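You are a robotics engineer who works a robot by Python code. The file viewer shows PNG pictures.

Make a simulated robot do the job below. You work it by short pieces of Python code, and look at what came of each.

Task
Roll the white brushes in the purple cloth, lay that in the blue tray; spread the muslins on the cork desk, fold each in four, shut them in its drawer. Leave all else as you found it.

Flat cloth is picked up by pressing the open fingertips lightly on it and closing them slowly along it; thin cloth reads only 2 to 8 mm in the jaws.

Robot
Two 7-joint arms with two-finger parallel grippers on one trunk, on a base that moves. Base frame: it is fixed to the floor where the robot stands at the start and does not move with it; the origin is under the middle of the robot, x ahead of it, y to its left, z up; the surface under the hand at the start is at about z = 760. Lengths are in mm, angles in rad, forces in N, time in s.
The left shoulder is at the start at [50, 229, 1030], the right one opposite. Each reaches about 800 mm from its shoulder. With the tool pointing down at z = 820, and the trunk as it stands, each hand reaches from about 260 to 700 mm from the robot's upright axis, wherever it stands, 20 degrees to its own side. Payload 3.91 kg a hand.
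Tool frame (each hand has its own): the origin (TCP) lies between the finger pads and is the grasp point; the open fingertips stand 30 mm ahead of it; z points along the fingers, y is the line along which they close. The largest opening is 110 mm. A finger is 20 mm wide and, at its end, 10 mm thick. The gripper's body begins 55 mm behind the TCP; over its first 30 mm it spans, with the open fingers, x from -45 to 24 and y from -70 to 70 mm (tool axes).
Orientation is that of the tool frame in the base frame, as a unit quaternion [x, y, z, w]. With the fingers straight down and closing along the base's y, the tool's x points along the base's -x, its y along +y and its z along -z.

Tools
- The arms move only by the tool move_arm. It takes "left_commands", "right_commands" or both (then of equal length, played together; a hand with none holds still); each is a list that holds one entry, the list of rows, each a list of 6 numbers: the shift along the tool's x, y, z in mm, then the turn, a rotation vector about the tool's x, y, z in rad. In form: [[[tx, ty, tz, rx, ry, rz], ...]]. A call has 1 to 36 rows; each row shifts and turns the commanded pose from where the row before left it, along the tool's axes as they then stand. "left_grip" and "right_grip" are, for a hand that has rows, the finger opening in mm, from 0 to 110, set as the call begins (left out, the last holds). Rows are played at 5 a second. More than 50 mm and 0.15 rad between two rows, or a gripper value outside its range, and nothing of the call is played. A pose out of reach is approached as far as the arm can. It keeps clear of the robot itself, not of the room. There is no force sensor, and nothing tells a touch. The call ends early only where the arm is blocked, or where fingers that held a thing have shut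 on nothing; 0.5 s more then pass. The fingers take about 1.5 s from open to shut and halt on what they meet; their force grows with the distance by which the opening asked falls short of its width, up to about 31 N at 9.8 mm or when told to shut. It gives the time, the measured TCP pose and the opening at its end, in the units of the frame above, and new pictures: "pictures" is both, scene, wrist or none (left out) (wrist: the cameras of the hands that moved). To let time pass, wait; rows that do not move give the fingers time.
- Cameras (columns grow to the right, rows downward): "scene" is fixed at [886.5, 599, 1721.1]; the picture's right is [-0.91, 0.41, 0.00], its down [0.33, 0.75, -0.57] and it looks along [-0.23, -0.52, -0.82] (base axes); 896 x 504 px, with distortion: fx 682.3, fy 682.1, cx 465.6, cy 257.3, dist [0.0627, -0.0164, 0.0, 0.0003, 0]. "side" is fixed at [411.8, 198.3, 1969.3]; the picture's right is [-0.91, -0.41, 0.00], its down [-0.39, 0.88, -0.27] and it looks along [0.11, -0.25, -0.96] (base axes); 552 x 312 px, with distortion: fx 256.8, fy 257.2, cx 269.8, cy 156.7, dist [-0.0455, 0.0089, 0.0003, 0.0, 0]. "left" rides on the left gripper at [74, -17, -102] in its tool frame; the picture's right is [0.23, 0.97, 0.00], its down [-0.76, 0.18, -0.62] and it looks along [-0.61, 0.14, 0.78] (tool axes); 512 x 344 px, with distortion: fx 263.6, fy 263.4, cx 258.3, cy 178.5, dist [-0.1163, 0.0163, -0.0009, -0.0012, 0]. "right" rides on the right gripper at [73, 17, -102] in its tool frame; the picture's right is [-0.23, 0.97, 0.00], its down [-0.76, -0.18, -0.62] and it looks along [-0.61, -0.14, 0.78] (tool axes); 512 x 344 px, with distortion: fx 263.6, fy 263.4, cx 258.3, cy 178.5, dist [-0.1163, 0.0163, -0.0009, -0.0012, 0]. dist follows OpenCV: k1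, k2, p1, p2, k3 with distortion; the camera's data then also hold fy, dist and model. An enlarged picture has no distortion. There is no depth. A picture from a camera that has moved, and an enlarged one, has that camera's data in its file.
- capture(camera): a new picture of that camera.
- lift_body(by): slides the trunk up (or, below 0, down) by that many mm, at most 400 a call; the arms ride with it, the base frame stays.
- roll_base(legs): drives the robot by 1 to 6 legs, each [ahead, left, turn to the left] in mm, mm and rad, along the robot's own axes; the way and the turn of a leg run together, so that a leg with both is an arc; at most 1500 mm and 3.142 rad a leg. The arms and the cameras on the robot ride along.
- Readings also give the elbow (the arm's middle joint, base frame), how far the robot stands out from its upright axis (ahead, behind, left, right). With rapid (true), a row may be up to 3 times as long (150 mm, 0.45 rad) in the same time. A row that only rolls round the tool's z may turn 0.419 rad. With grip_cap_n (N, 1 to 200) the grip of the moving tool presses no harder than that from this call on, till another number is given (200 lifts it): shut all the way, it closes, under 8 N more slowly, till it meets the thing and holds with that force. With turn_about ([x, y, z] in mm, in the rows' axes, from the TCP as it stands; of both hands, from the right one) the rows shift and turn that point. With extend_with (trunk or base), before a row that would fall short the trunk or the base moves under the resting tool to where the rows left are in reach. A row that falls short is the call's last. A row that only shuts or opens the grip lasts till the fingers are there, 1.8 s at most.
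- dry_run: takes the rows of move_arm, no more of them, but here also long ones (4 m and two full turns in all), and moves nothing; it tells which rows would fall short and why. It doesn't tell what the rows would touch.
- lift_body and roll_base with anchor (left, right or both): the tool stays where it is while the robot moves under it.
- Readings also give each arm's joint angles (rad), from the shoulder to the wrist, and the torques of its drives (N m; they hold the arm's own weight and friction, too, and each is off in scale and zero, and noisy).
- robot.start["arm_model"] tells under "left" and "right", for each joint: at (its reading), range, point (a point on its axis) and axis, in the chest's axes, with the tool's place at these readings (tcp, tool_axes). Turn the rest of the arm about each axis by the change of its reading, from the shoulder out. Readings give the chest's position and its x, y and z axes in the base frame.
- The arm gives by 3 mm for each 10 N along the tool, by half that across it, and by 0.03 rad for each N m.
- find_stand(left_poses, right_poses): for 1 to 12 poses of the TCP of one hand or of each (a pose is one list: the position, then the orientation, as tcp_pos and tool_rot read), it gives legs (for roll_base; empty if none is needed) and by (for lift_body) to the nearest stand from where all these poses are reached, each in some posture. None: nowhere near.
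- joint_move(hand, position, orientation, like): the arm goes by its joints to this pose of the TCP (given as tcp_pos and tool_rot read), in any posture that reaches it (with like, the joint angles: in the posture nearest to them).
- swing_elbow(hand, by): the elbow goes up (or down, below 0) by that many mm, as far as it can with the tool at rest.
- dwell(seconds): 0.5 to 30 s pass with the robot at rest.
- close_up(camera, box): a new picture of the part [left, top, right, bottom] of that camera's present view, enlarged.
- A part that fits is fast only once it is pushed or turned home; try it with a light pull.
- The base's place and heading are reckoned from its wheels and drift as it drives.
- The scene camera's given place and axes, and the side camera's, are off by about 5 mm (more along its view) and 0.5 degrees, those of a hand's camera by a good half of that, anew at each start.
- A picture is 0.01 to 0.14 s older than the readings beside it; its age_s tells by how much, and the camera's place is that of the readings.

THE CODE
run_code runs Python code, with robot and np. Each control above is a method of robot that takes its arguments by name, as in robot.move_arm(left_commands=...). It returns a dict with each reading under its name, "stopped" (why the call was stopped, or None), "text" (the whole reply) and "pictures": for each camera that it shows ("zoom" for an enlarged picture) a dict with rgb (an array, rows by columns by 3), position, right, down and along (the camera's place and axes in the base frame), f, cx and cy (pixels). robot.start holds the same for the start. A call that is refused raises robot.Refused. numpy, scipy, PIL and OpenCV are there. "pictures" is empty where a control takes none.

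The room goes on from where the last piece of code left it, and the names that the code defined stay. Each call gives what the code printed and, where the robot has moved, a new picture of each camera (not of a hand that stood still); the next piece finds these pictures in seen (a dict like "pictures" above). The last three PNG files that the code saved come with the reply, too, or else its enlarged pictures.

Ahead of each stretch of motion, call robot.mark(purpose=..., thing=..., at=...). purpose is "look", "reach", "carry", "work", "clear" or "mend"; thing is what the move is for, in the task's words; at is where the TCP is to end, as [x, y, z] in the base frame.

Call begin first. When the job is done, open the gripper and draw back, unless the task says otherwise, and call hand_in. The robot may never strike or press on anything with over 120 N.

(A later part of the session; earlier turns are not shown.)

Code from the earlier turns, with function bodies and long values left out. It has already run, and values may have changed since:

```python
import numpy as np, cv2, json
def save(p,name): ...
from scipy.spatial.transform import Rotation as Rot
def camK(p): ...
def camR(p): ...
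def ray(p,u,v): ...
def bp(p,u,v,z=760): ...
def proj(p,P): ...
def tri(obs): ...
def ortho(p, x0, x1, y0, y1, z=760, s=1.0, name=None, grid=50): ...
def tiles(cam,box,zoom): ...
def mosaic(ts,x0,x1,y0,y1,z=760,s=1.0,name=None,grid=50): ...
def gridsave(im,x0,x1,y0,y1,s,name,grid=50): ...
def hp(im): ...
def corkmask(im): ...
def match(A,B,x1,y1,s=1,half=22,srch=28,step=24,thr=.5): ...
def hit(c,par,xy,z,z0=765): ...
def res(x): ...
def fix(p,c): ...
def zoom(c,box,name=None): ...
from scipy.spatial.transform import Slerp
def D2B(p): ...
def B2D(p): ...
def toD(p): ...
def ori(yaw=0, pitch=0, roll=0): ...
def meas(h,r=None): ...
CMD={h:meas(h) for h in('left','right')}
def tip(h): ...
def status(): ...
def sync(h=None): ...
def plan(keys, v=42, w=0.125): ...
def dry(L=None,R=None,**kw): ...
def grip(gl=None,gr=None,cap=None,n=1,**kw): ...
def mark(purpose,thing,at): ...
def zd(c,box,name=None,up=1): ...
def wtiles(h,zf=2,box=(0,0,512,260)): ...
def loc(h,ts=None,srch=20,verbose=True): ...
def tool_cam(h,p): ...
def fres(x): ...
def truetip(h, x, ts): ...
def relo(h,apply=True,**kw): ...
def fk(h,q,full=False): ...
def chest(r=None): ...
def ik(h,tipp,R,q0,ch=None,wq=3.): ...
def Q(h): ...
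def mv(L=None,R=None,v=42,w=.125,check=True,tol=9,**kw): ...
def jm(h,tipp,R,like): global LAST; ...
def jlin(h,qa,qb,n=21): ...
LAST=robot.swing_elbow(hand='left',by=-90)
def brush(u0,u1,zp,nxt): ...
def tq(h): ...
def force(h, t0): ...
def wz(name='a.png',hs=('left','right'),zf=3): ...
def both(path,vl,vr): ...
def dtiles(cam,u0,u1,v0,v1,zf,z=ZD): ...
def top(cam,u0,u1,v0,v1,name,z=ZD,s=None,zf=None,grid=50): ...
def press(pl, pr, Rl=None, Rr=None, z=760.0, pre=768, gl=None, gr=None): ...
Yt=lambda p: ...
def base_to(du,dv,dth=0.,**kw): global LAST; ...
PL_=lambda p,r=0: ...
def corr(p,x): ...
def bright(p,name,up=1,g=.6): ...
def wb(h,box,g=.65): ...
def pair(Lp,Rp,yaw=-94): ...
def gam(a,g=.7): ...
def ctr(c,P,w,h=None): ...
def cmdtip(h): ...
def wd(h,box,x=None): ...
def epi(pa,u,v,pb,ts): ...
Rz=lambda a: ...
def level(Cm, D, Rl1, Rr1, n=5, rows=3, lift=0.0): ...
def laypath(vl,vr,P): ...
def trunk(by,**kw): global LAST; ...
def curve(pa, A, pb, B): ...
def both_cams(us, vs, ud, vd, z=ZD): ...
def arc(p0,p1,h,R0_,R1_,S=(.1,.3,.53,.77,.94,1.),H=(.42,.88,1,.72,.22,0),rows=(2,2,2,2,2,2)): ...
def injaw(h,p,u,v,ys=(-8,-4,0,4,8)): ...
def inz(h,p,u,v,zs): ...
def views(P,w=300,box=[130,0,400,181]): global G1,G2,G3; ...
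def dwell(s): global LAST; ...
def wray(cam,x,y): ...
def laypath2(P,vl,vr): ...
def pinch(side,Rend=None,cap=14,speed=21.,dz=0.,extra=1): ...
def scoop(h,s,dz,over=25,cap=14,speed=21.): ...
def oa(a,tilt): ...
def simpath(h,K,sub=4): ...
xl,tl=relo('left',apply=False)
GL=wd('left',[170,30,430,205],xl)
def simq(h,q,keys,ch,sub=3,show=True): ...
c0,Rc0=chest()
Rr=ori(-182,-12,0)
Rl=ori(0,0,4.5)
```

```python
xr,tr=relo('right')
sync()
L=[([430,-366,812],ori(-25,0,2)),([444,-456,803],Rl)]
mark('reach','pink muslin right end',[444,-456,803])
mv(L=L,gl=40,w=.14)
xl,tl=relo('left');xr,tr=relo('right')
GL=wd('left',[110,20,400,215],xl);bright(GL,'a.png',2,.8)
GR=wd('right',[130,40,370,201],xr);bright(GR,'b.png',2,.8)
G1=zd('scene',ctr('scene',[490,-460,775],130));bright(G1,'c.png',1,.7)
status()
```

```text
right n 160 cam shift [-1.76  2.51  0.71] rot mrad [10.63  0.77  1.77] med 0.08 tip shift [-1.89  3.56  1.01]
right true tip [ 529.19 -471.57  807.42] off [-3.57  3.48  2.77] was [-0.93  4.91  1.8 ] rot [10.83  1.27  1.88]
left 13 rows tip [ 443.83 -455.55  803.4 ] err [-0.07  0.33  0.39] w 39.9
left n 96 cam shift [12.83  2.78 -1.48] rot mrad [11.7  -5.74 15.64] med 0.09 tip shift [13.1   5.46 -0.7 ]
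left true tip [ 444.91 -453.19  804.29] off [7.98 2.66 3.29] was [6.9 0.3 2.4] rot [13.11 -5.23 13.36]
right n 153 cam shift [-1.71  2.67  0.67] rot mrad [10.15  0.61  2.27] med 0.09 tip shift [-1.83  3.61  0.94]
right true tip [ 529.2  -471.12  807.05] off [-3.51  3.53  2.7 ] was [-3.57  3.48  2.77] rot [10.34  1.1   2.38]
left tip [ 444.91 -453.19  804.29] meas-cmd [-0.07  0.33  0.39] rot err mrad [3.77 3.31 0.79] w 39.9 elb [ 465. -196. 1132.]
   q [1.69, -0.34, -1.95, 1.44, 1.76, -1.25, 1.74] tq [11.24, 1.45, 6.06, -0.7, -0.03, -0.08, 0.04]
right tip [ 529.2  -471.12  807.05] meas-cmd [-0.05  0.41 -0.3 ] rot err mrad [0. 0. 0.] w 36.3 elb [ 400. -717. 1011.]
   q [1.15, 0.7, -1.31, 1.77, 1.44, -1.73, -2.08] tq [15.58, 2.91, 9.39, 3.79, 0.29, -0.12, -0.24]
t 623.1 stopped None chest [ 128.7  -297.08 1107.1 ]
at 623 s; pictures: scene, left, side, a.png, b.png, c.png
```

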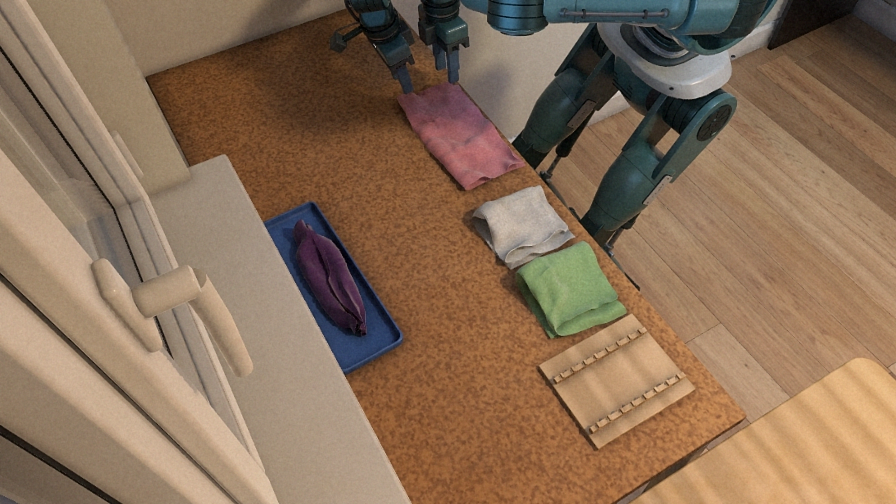

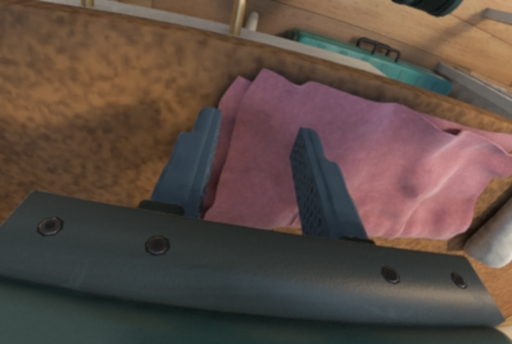

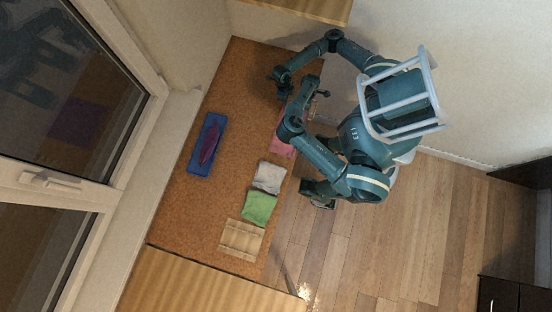

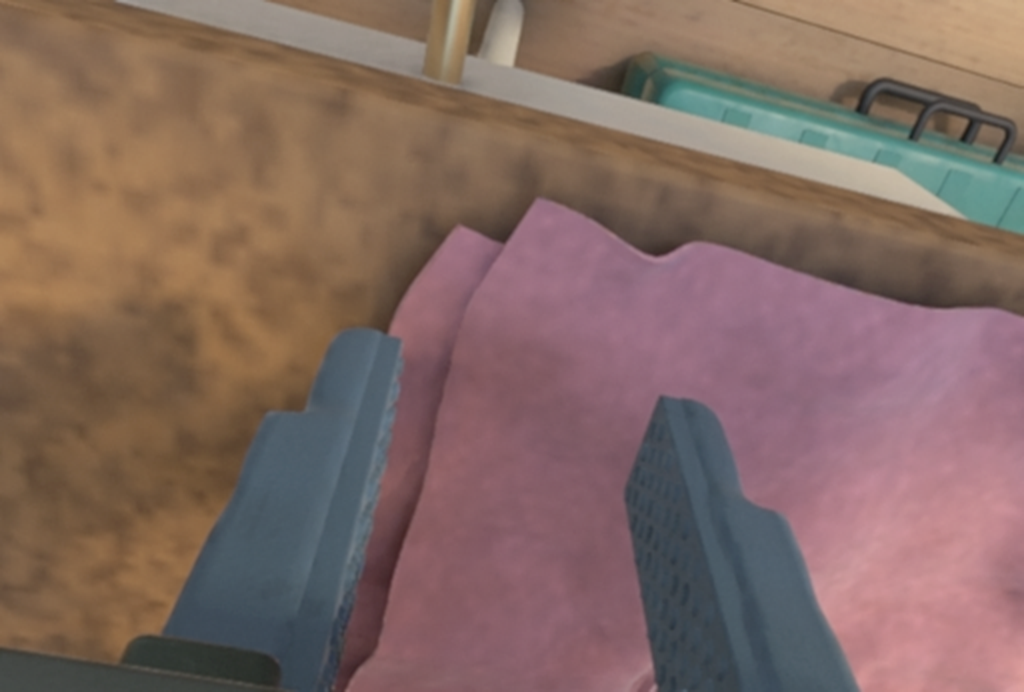

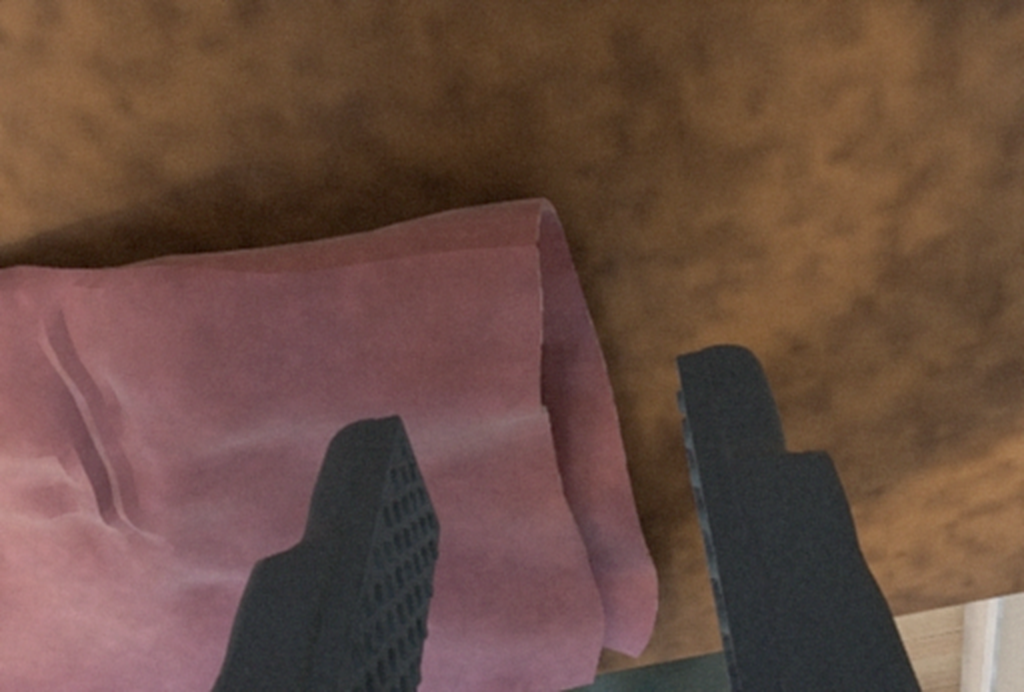

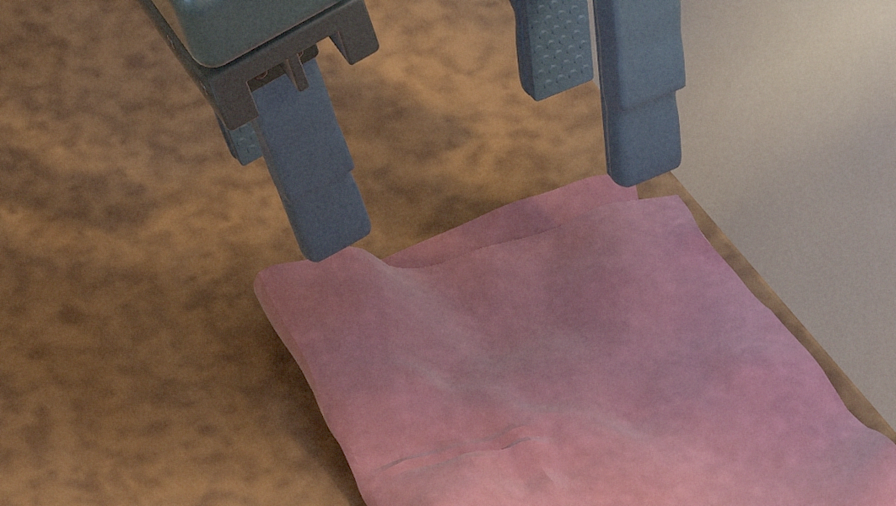

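```python
print('fold corner',tri([(GR,545/2,203/2),(G1,255,290)]),tri([(GR,538/2,245/2),(G1,260,272)]))
print('upper kink',tri([(GR,545/2,408/2),(G1,358,246)]))
print('upper near corner',tri([(GL,540/2,198/2),(GR,594/2,684/2)]),'lower near corner',tri([(GL,460/2,224/2),(GR,637/2,657/2)]))
for px in[(575,270),(610,400),(640,510),(658,585)]:print(px,bp(GR,px[0]/2,px[1]/2,768).round(1))
D1=wd('left',[0,0,256,172],xl);bright(D1,'a.png',2,.8)
D2=wd('left',[200,0,456,172],xl);bright(D2,'b.png',2,.8)
D3=zd('side',ctr('side',[400,-530,690],70));bright(D3,'c.png',2,.8)
def onu(p,x,y,u):
    r=ray(p,x,y);o=np.array(p['position']);return o+r*(u-o[0])/r[0]
```

```text
fold corner (array([ 546.87, -476.19,  775.32]), [array([0.3, 0.7]), array([-0.3,  0.4])]) (array([ 545.32, -474.35,  783.03]), [array([0.1, 0.3]), array([-0. ,  0.1])])
upper kink (array([ 516.73, -467.7 ,  784.71]), [array([0.3, 0.6]), array([-0.2,  0.5])])
upper near corner (array([ 417.99, -453.64,  771.73]), [array([-1.1, -0.4]), array([-0.9,  0.3])]) lower near corner (array([ 425.6 , -466.29,  771.61]), [array([-0.2, -0.1]), array([-0.2,  0. ])])
(575, 270) [ 530. -477.  768.]
(610, 400) [ 501.4 -476.7  768. ]
(640, 510) [ 471.  -476.4  768. ]
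(658, 585) [ 446.1 -475.6  768. ]
at 623 s; pictures: a.png, b.png, c.png
```

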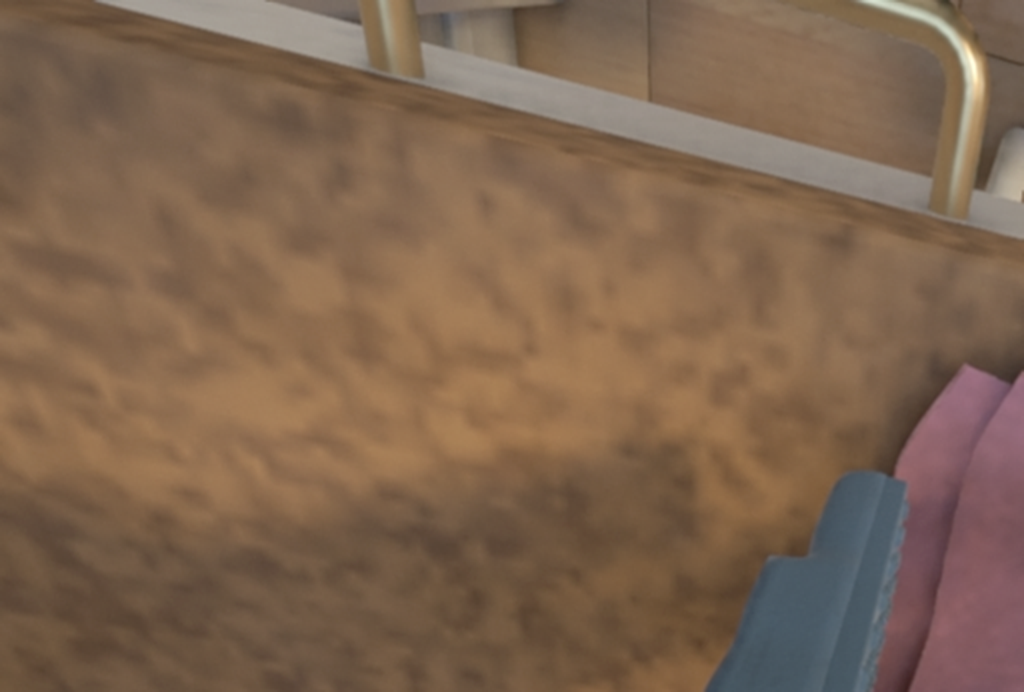

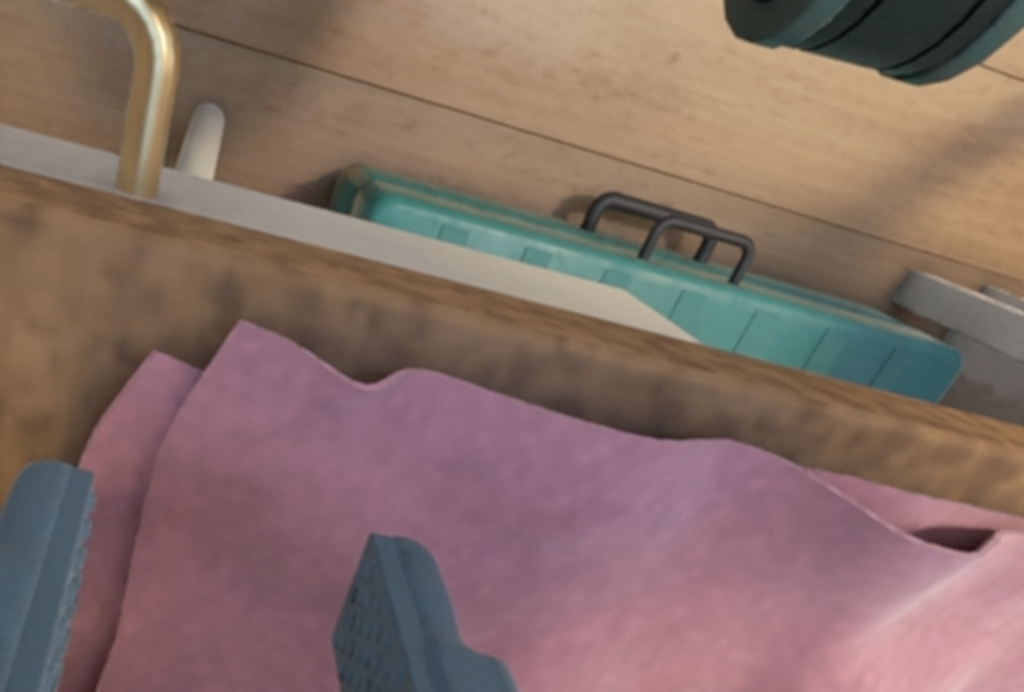

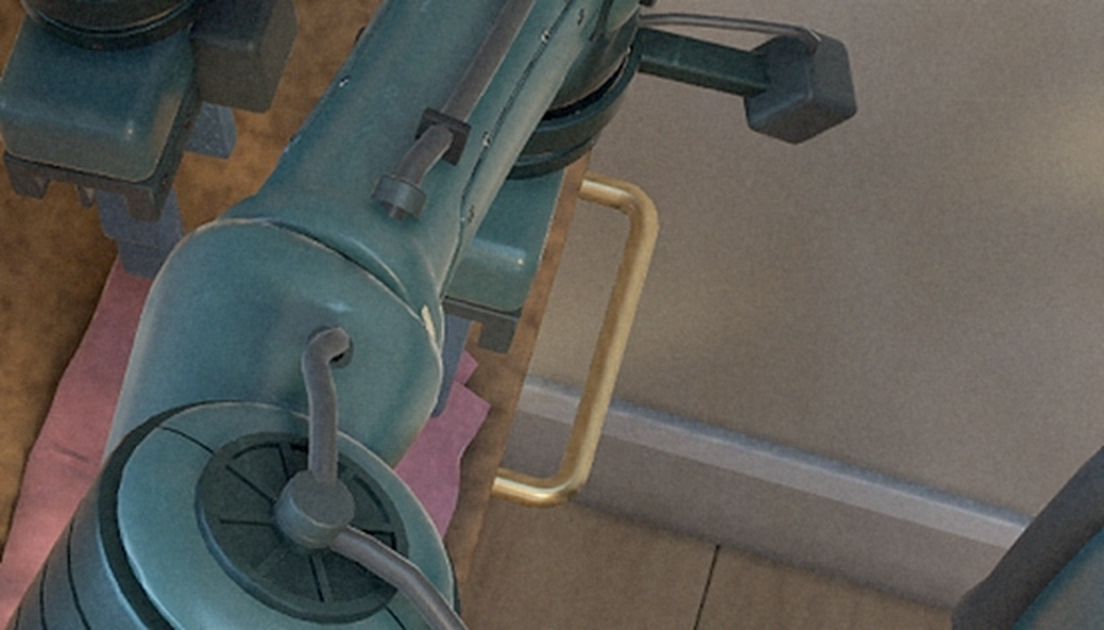

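```python
print('right bend',bp(D3,638/2,205/2,681).round(),'left bend',bp(D3,563/2,486/2,681).round(),'bar',bp(D3,607/2,350/2,681).round())
pb=bp(D2,137/2,190/2,681);print('post foot',pb.round(),'bend',bp(D2,140/2,18/2,681).round())
print('front lower left',onu(D2,622/2,288/2,pb[0]).round(),'lower edge',onu(D1,700/2,112/2,pb[0]).round(),onu(D1,265/2,2/2,pb[0]).round())
sync('right');Rr=ori(-182,-12,3)
mark('reach','pink muslin folded corner',[531,-467,763])
press(None,[531,-467],None,Rr,z=763.,pre=778)
GR=wd('right',[130,40,370,201],xr);bright(GR,'a.png',2,.7)
mark('work','pink muslin second fold',[531,-440,803])
scoop('right',-1,-1.8,over=14)
pr=cmdtip('right')
if LAST['right_gripper_width']>1: mv(R=[([532,pr[1]+3,785],Rr,2),([532,pr[1]+8,803],Rr,2)])
GL=wd('left',[150,40,370,188],xl);bright(GL,'b.png',2,.7)
GR=wd('right',[190,60,400,201],xr);bright(GR,'c.png',2,.6)
```

```text
right bend [ 387. -589.  681.] left bend [ 385. -476.  681.] bar [ 383. -531.  681.]
post foot [ 419. -469.  681.] bend [ 386. -475.  681.]
front lower left [ 419. -313.  634.] lower edge [ 419. -537.  635.] [ 419. -633.  646.]
{'right': (763.0, np.float64(1.1))}
{'right': (761.5, np.float64(2.6))}
right 10 rows tip [ 534.57 -451.38  764.46] err [ 2.8  -1.49  4.02] w 3.6
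right 4 rows tip [ 532.32 -442.06  804.  ] err [ 0.31 -0.3   1.  ] w 3.3
at 628 s; pictures: scene, right, side, a.png, b.png, c.png
```

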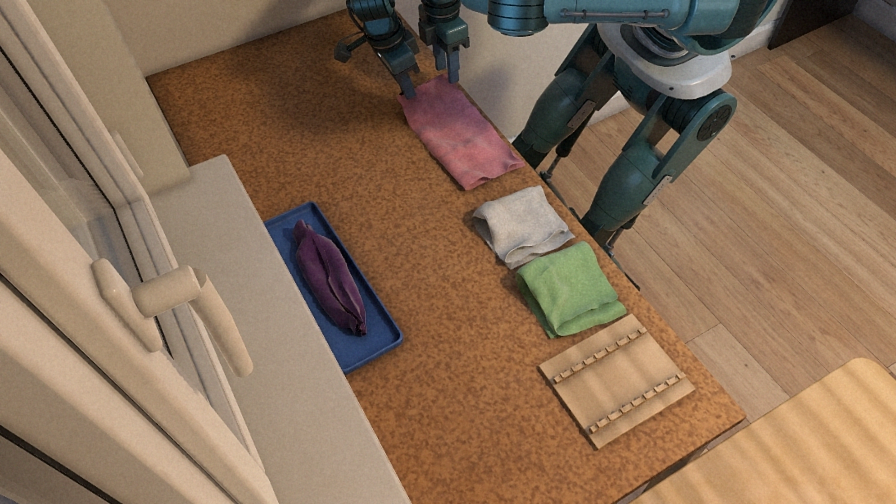

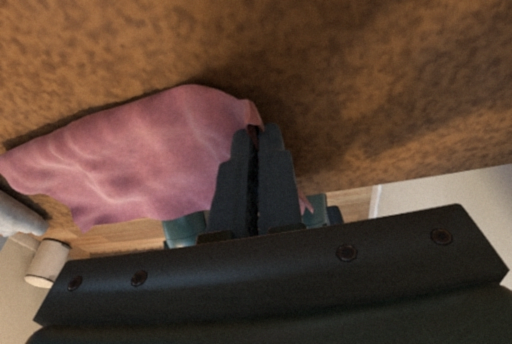

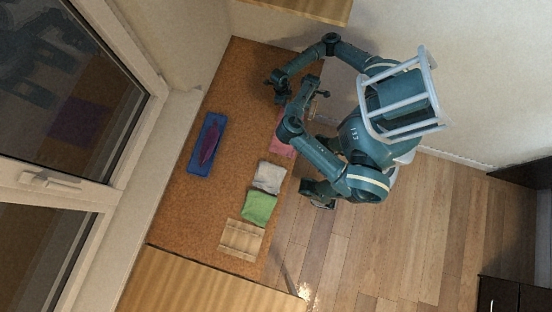

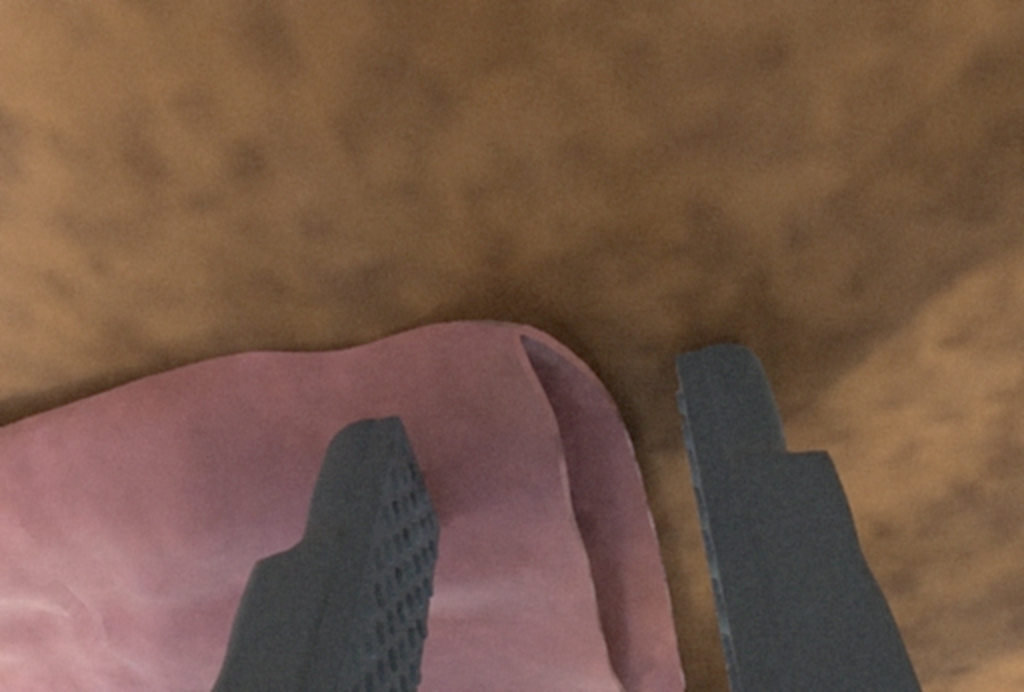

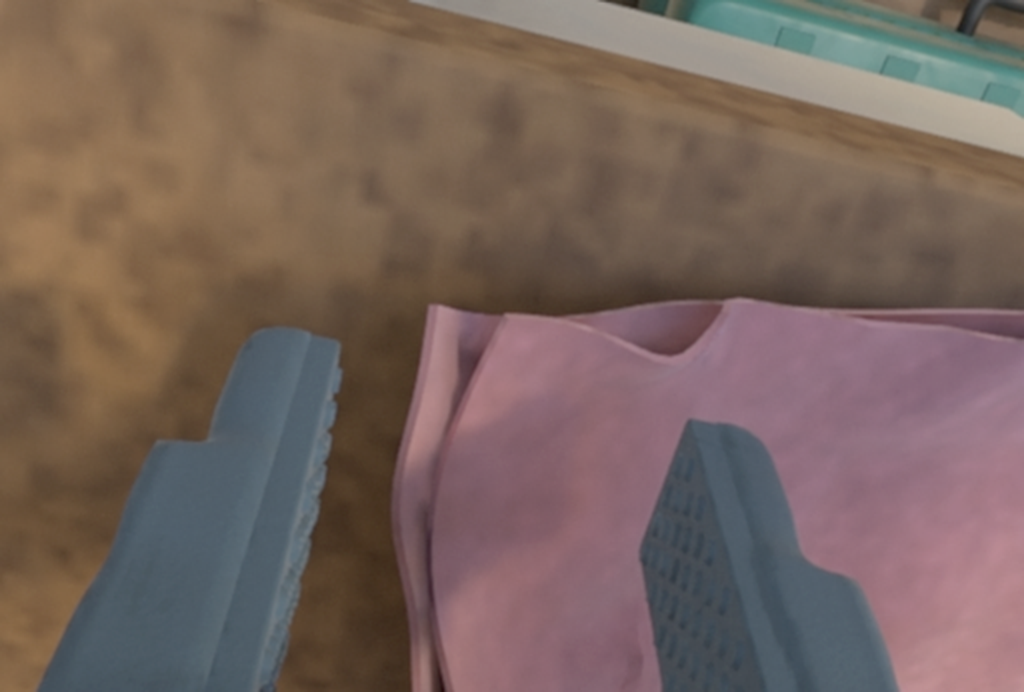

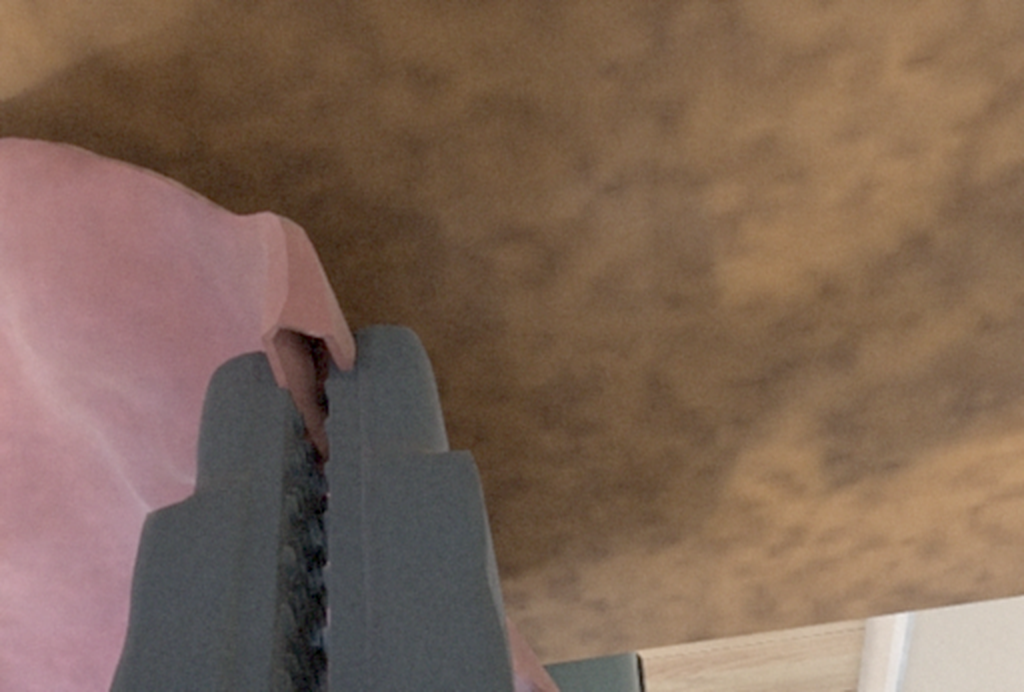

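```python
GR=wd('right',[260,160,350,221],xr);bright(GR,'a.png',2,.55)
G1=zd('scene',ctr('scene',[460,-455,790],100));bright(G1,'b.png',1,.7)
T=tip('left')
epi(GL,430/2,304/2,GR,np.arange(150,200,8));epi(GL,505/2,314/2,GR,np.arange(150,200,8));epi(GL,430/2,304/2,G1,np.arange(150,200,8))
```

```text
150 [ 433. -464.  793.] [292. 272.] dist 20.0
158 [ 436. -463.  785.] [279. 223.] dist 23.0
166 [ 439. -462.  778.] [265. 176.] dist 29.0
174 [ 442. -461.  770.] [252. 129.] dist 35.0
182 [ 445. -460.  763.] [240.  83.] dist 42.0
190 [ 448. -459.  756.] [227.  38.] dist 49.0
198 [ 451. -458.  748.] [215.  -6.] dist 56.0
150 [ 432. -454.  794.] [234. 289.] dist 17.0
158 [ 435. -453.  786.] [219. 241.] dist 21.0
166 [ 438. -452.  779.] [203. 195.] dist 26.0
174 [ 441. -450.  772.] [188. 149.] dist 33.0
182 [ 444. -449.  764.] [173. 104.] dist 40.0
190 [ 447. -447.  757.] [159.  61.] dist 47.0
198 [ 450. -446.  750.] [145.  18.] dist 55.0
150 [ 433. -464.  793.] [541. 183.] dist 20.0
158 [ 436. -463.  785.] [533. 216.] dist 23.0
166 [ 439. -462.  778.] [524. 248.] dist 29.0
174 [ 442. -461.  770.] [515. 280.] dist 35.0
182 [ 445. -460.  763.] [507. 312.] dist 42.0
190 [ 448. -459.  756.] [498. 343.] dist 49.0
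198 [ 451. -458.  748.] [489. 375.] dist 56.0
at 628 s; pictures: a.png, b.png
```

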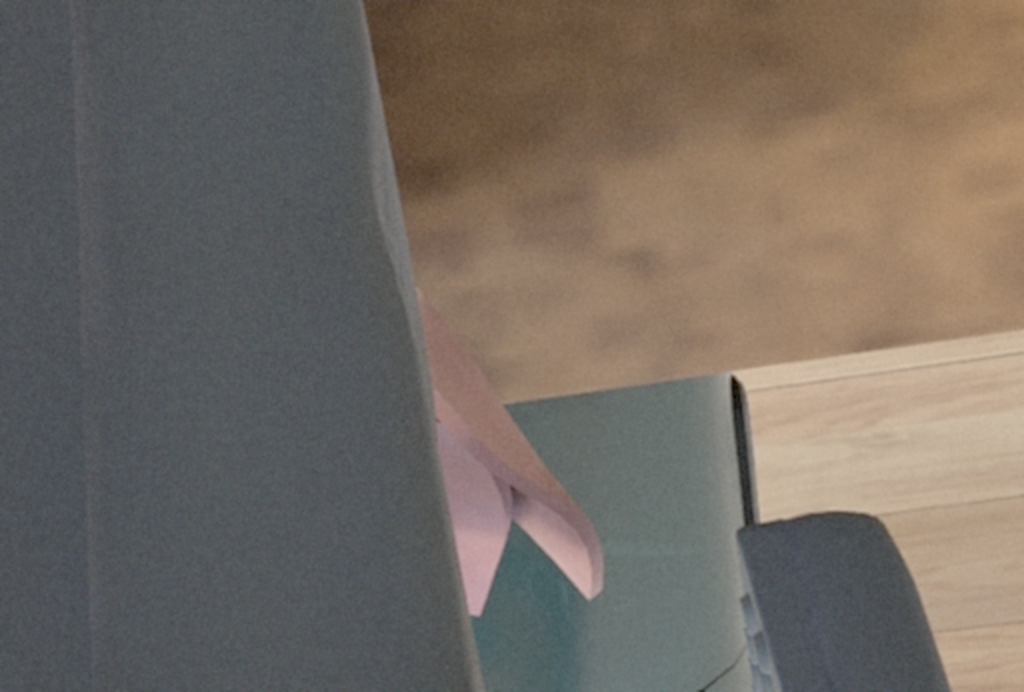

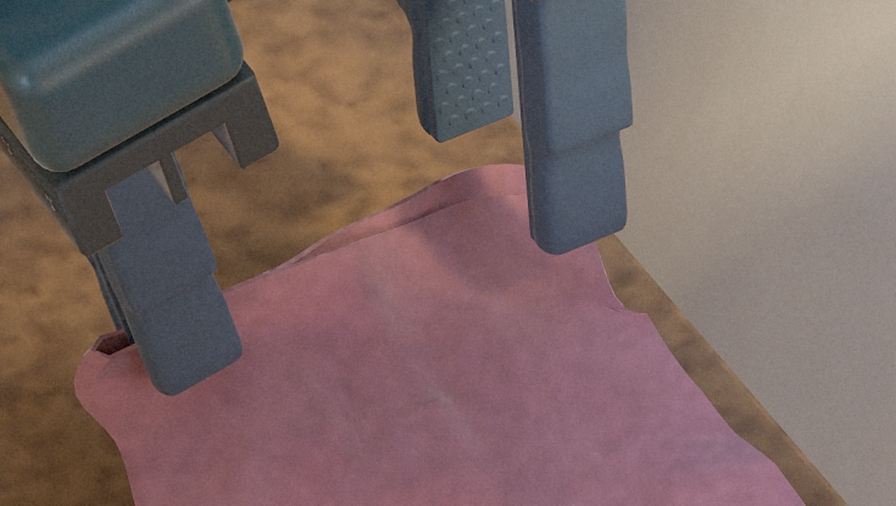

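```python
sync('left');Rl=ori(0,0,4)
mv(L=[([447,-455,782],Rl,2),([448,-455,763],Rl,2)],R=[([532,-442,799],Rr,2),([532,-442,794],Rr,2)])
GL=wd('left',[150,40,370,188],xl);bright(GL,'b.png',2,.7)
GR=wd('right',[220,110,370,211],xr);bright(GR,'c.png',2,.55)
```

```text
left 4 rows tip [ 447.57 -455.03  764.45] err [-0.42  0.14  1.46] w 39.6
right 4 rows tip [ 532.18 -441.95  794.31] err [ 0.22 -0.06  0.3 ] w 3.3
at 629 s; pictures: scene, right, left, side, b.png, c.png
```

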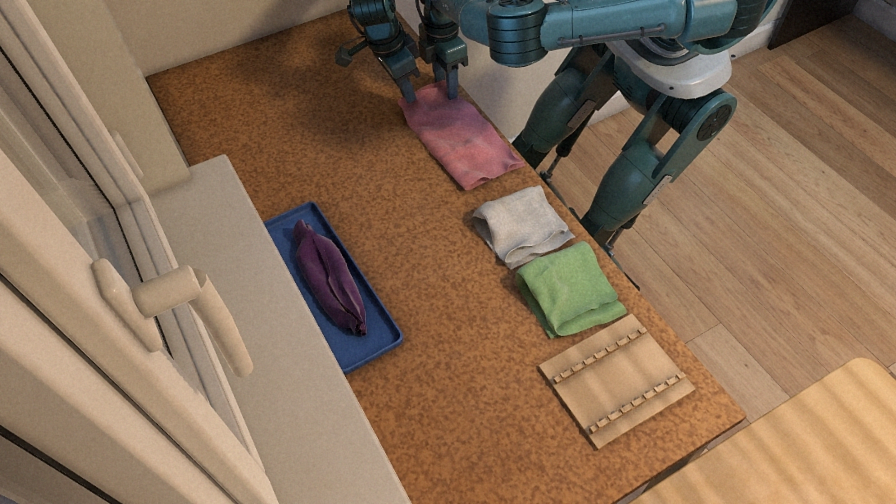

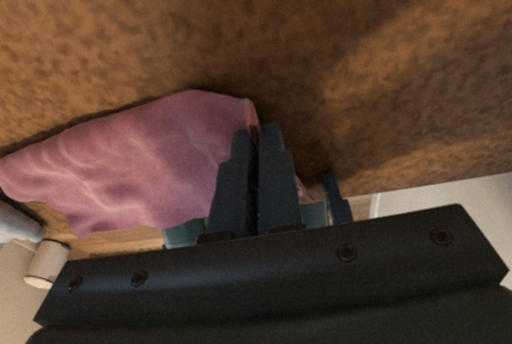

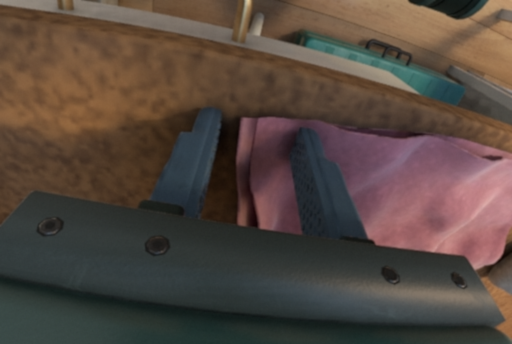

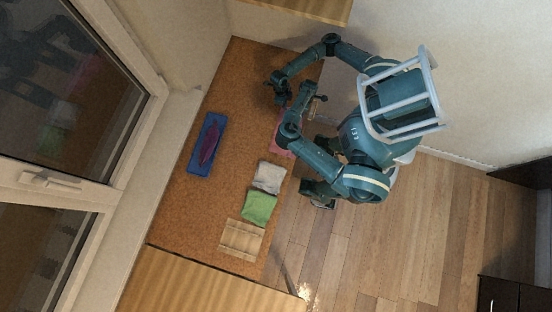

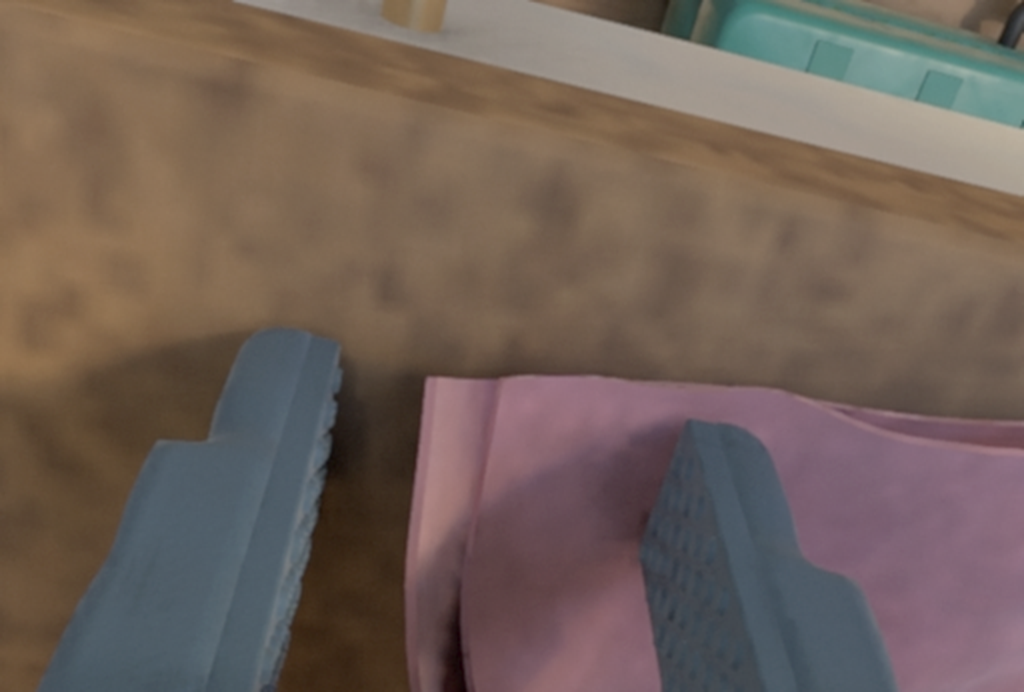

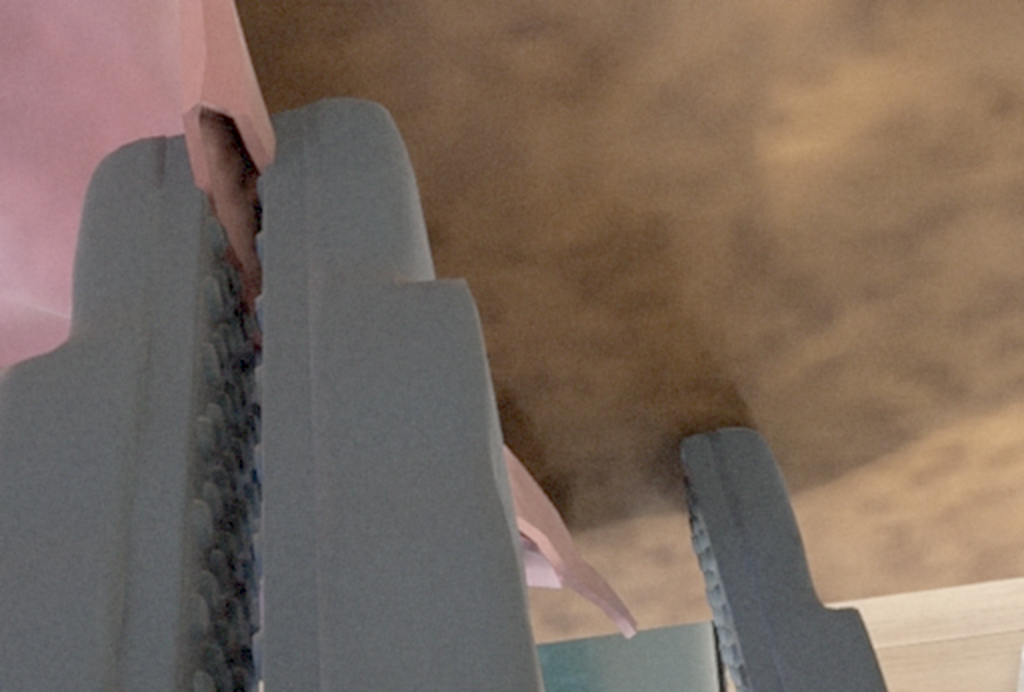

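```python
scoop('left',1,-1.0)
w=LAST['left_gripper_width']
if w>2.5:
    mark('work','pink muslin second fold',[441,-234,779])
    S=(.04,.16,.36,.57,.79,.94,1.);H=(.3,.66,.95,1,.72,.24,0);N=(2,2,2,2,2,2,2)
    KL=arc(cmdtip('left'),[442,-235,780],68,Rl,ori(0,0,-4),S,H,N)
    KR=arc(cmdtip('right'),[531,-236,781],50,Rr,ori(-182,-12,-3),S,(.08,.5,.92,1,.72,.24,0),N)
    mv(L=KL,R=KR)
GL=wd('left',[110,20,400,215],xl);bright(GL,'a.png',2,.8)
GR=wd('right',[110,20,450,248],xr);bright(GR,'b.png',2,.8)
G1=zd('scene',ctr('scene',[480,-270,780],170));bright(G1,'c.png',1,.8)
```

```text
left 11 rows tip [ 448.63 -438.44  767.45] err [ 0.46 -2.01  4.15] w 4.3
left 14 rows tip [ 442.31 -235.03  779.05] err [ 0.18 -0.2  -0.94] w 3.0
right 14 rows tip [ 530.97 -236.32  780.99] err [-0.05 -0.35 -0.  ] w 3.3
at 635 s; pictures: scene, right, left, side, a.png, b.png, c.png
```

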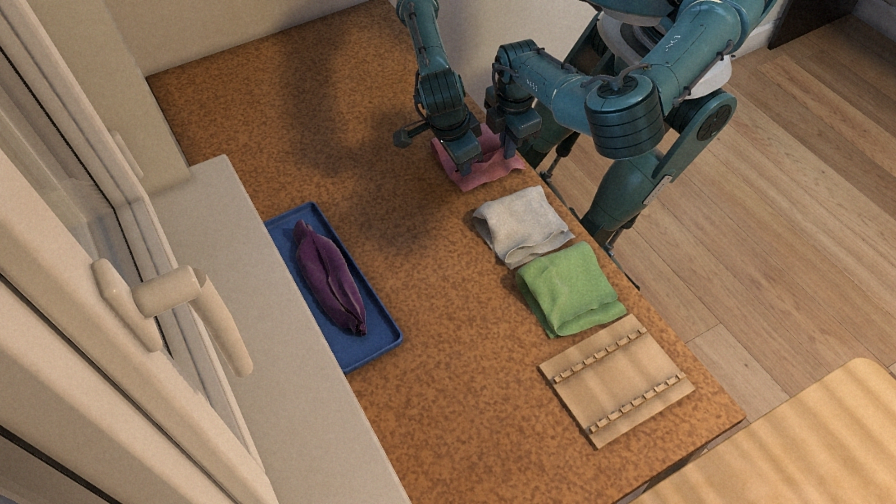

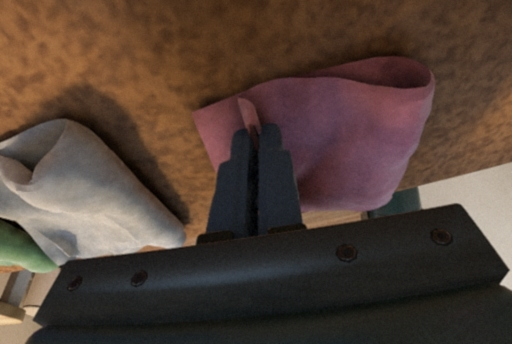

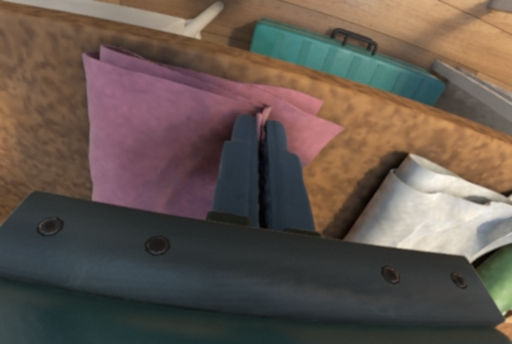

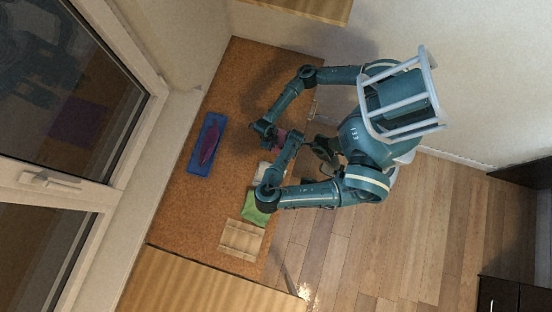

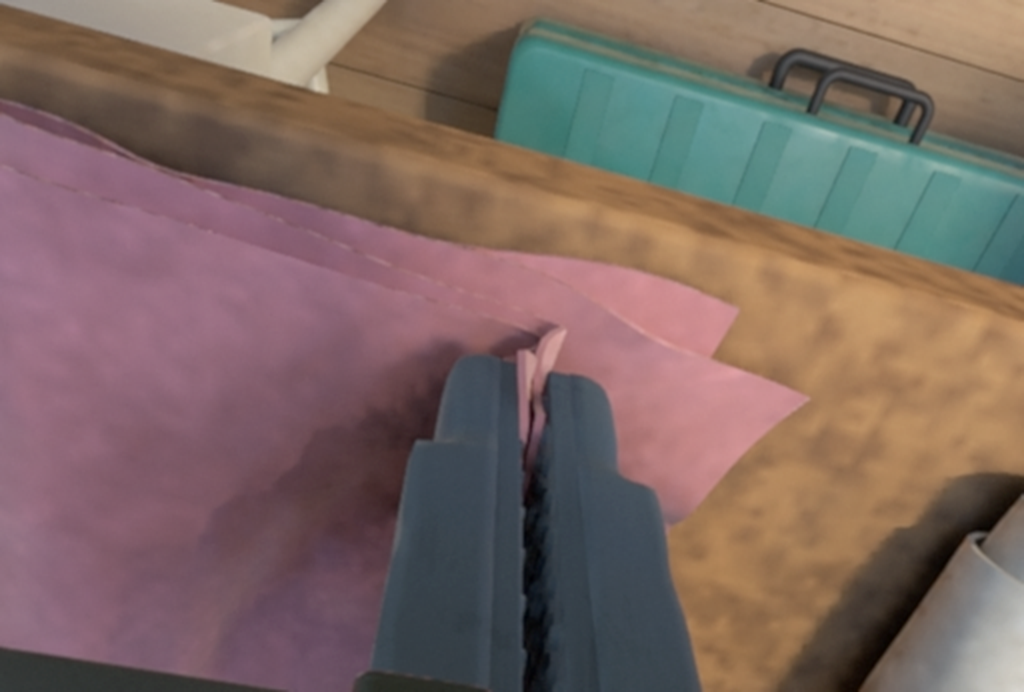

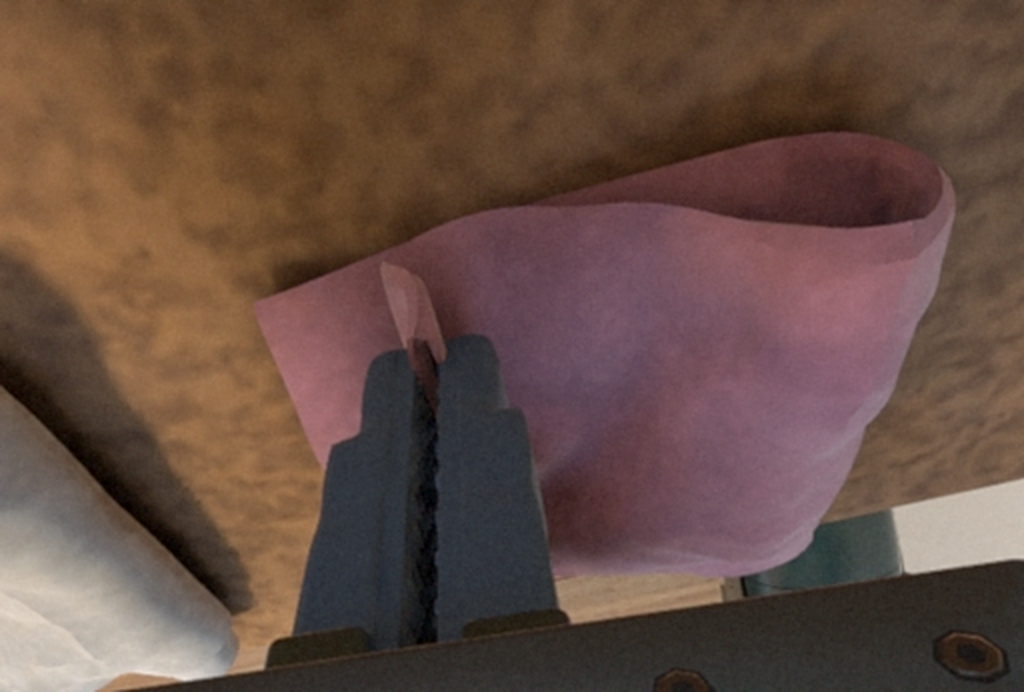

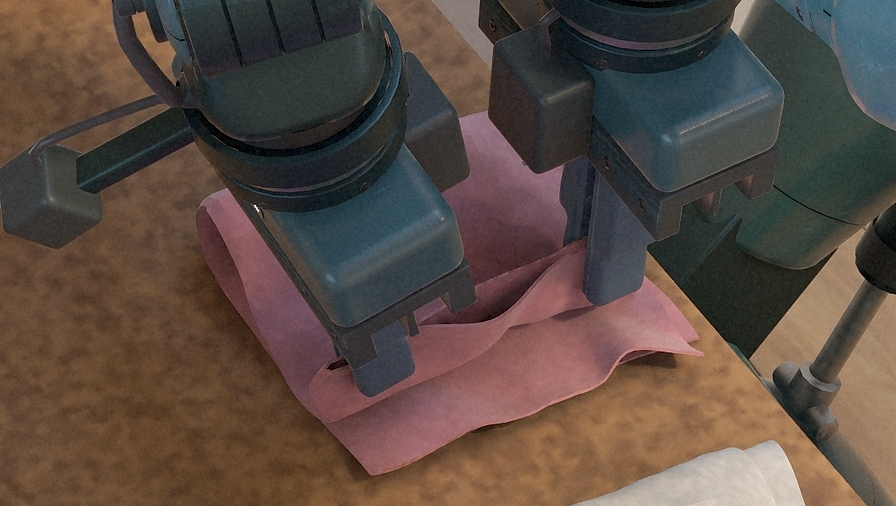

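```python
mark('clear','pink muslin',[441,-206,825])
mv(L=[([441,-227,780],ori(0,0,0),2),([441,-207,780],ori(0,0,4),2),([441,-205,825],ori(0,0,4),3)],
   R=[([532,-227,781],ori(-182,-12,1),2),([532,-207,781.5],ori(-182,-12,5),2),([532,-205,826],ori(-182,-12,5),3)],gl=15,gr=15)
GL=wd('left',[60,0,400,228],xl);bright(GL,'a.png',2,.8)
GR=wd('right',[110,0,450,228],xr);bright(GR,'b.png',2,.8)
G1=zd('scene',ctr('scene',[480,-270,780],170));bright(G1,'c.png',1,.8)
status()
```

```text
left 7 rows tip [ 441.22 -204.68  824.36] err [ 0.16  0.37 -0.64] w 14.9
right 7 rows tip [ 531.97 -204.99  825.66] err [-0.05  0.11 -0.33] w 15.2
left tip [ 441.22 -204.68  824.36] meas-cmd [ 0.16  0.37 -0.64] rot err mrad [-1.81 -1.95  2.59] w 14.9 elb [ 464.   55. 1154.]
   q [1.77, 0.48, -2.01, 2.24, 1.5, -1.26, 1.75] tq [10.26, -0.4, 5.18, 0.04, 0.05, -0.1, -0.04]
right tip [ 531.97 -204.99  825.66] meas-cmd [-0.05  0.11 -0.33] rot err mrad [-3.01 -0.61  1.14] w 15.2 elb [ 470. -505. 1015.]
   q [1.25, -0.02, -1.38, 1.3, 1.44, -1.66, -1.84] tq [16.48, 0.17, 8.61, 3.83, 0.29, 0.04, -0.21]
t 636.8 stopped None chest [ 128.9 -297.1 1107.1]
at 637 s; pictures: scene, right, left, side, a.png, b.png, c.png
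```

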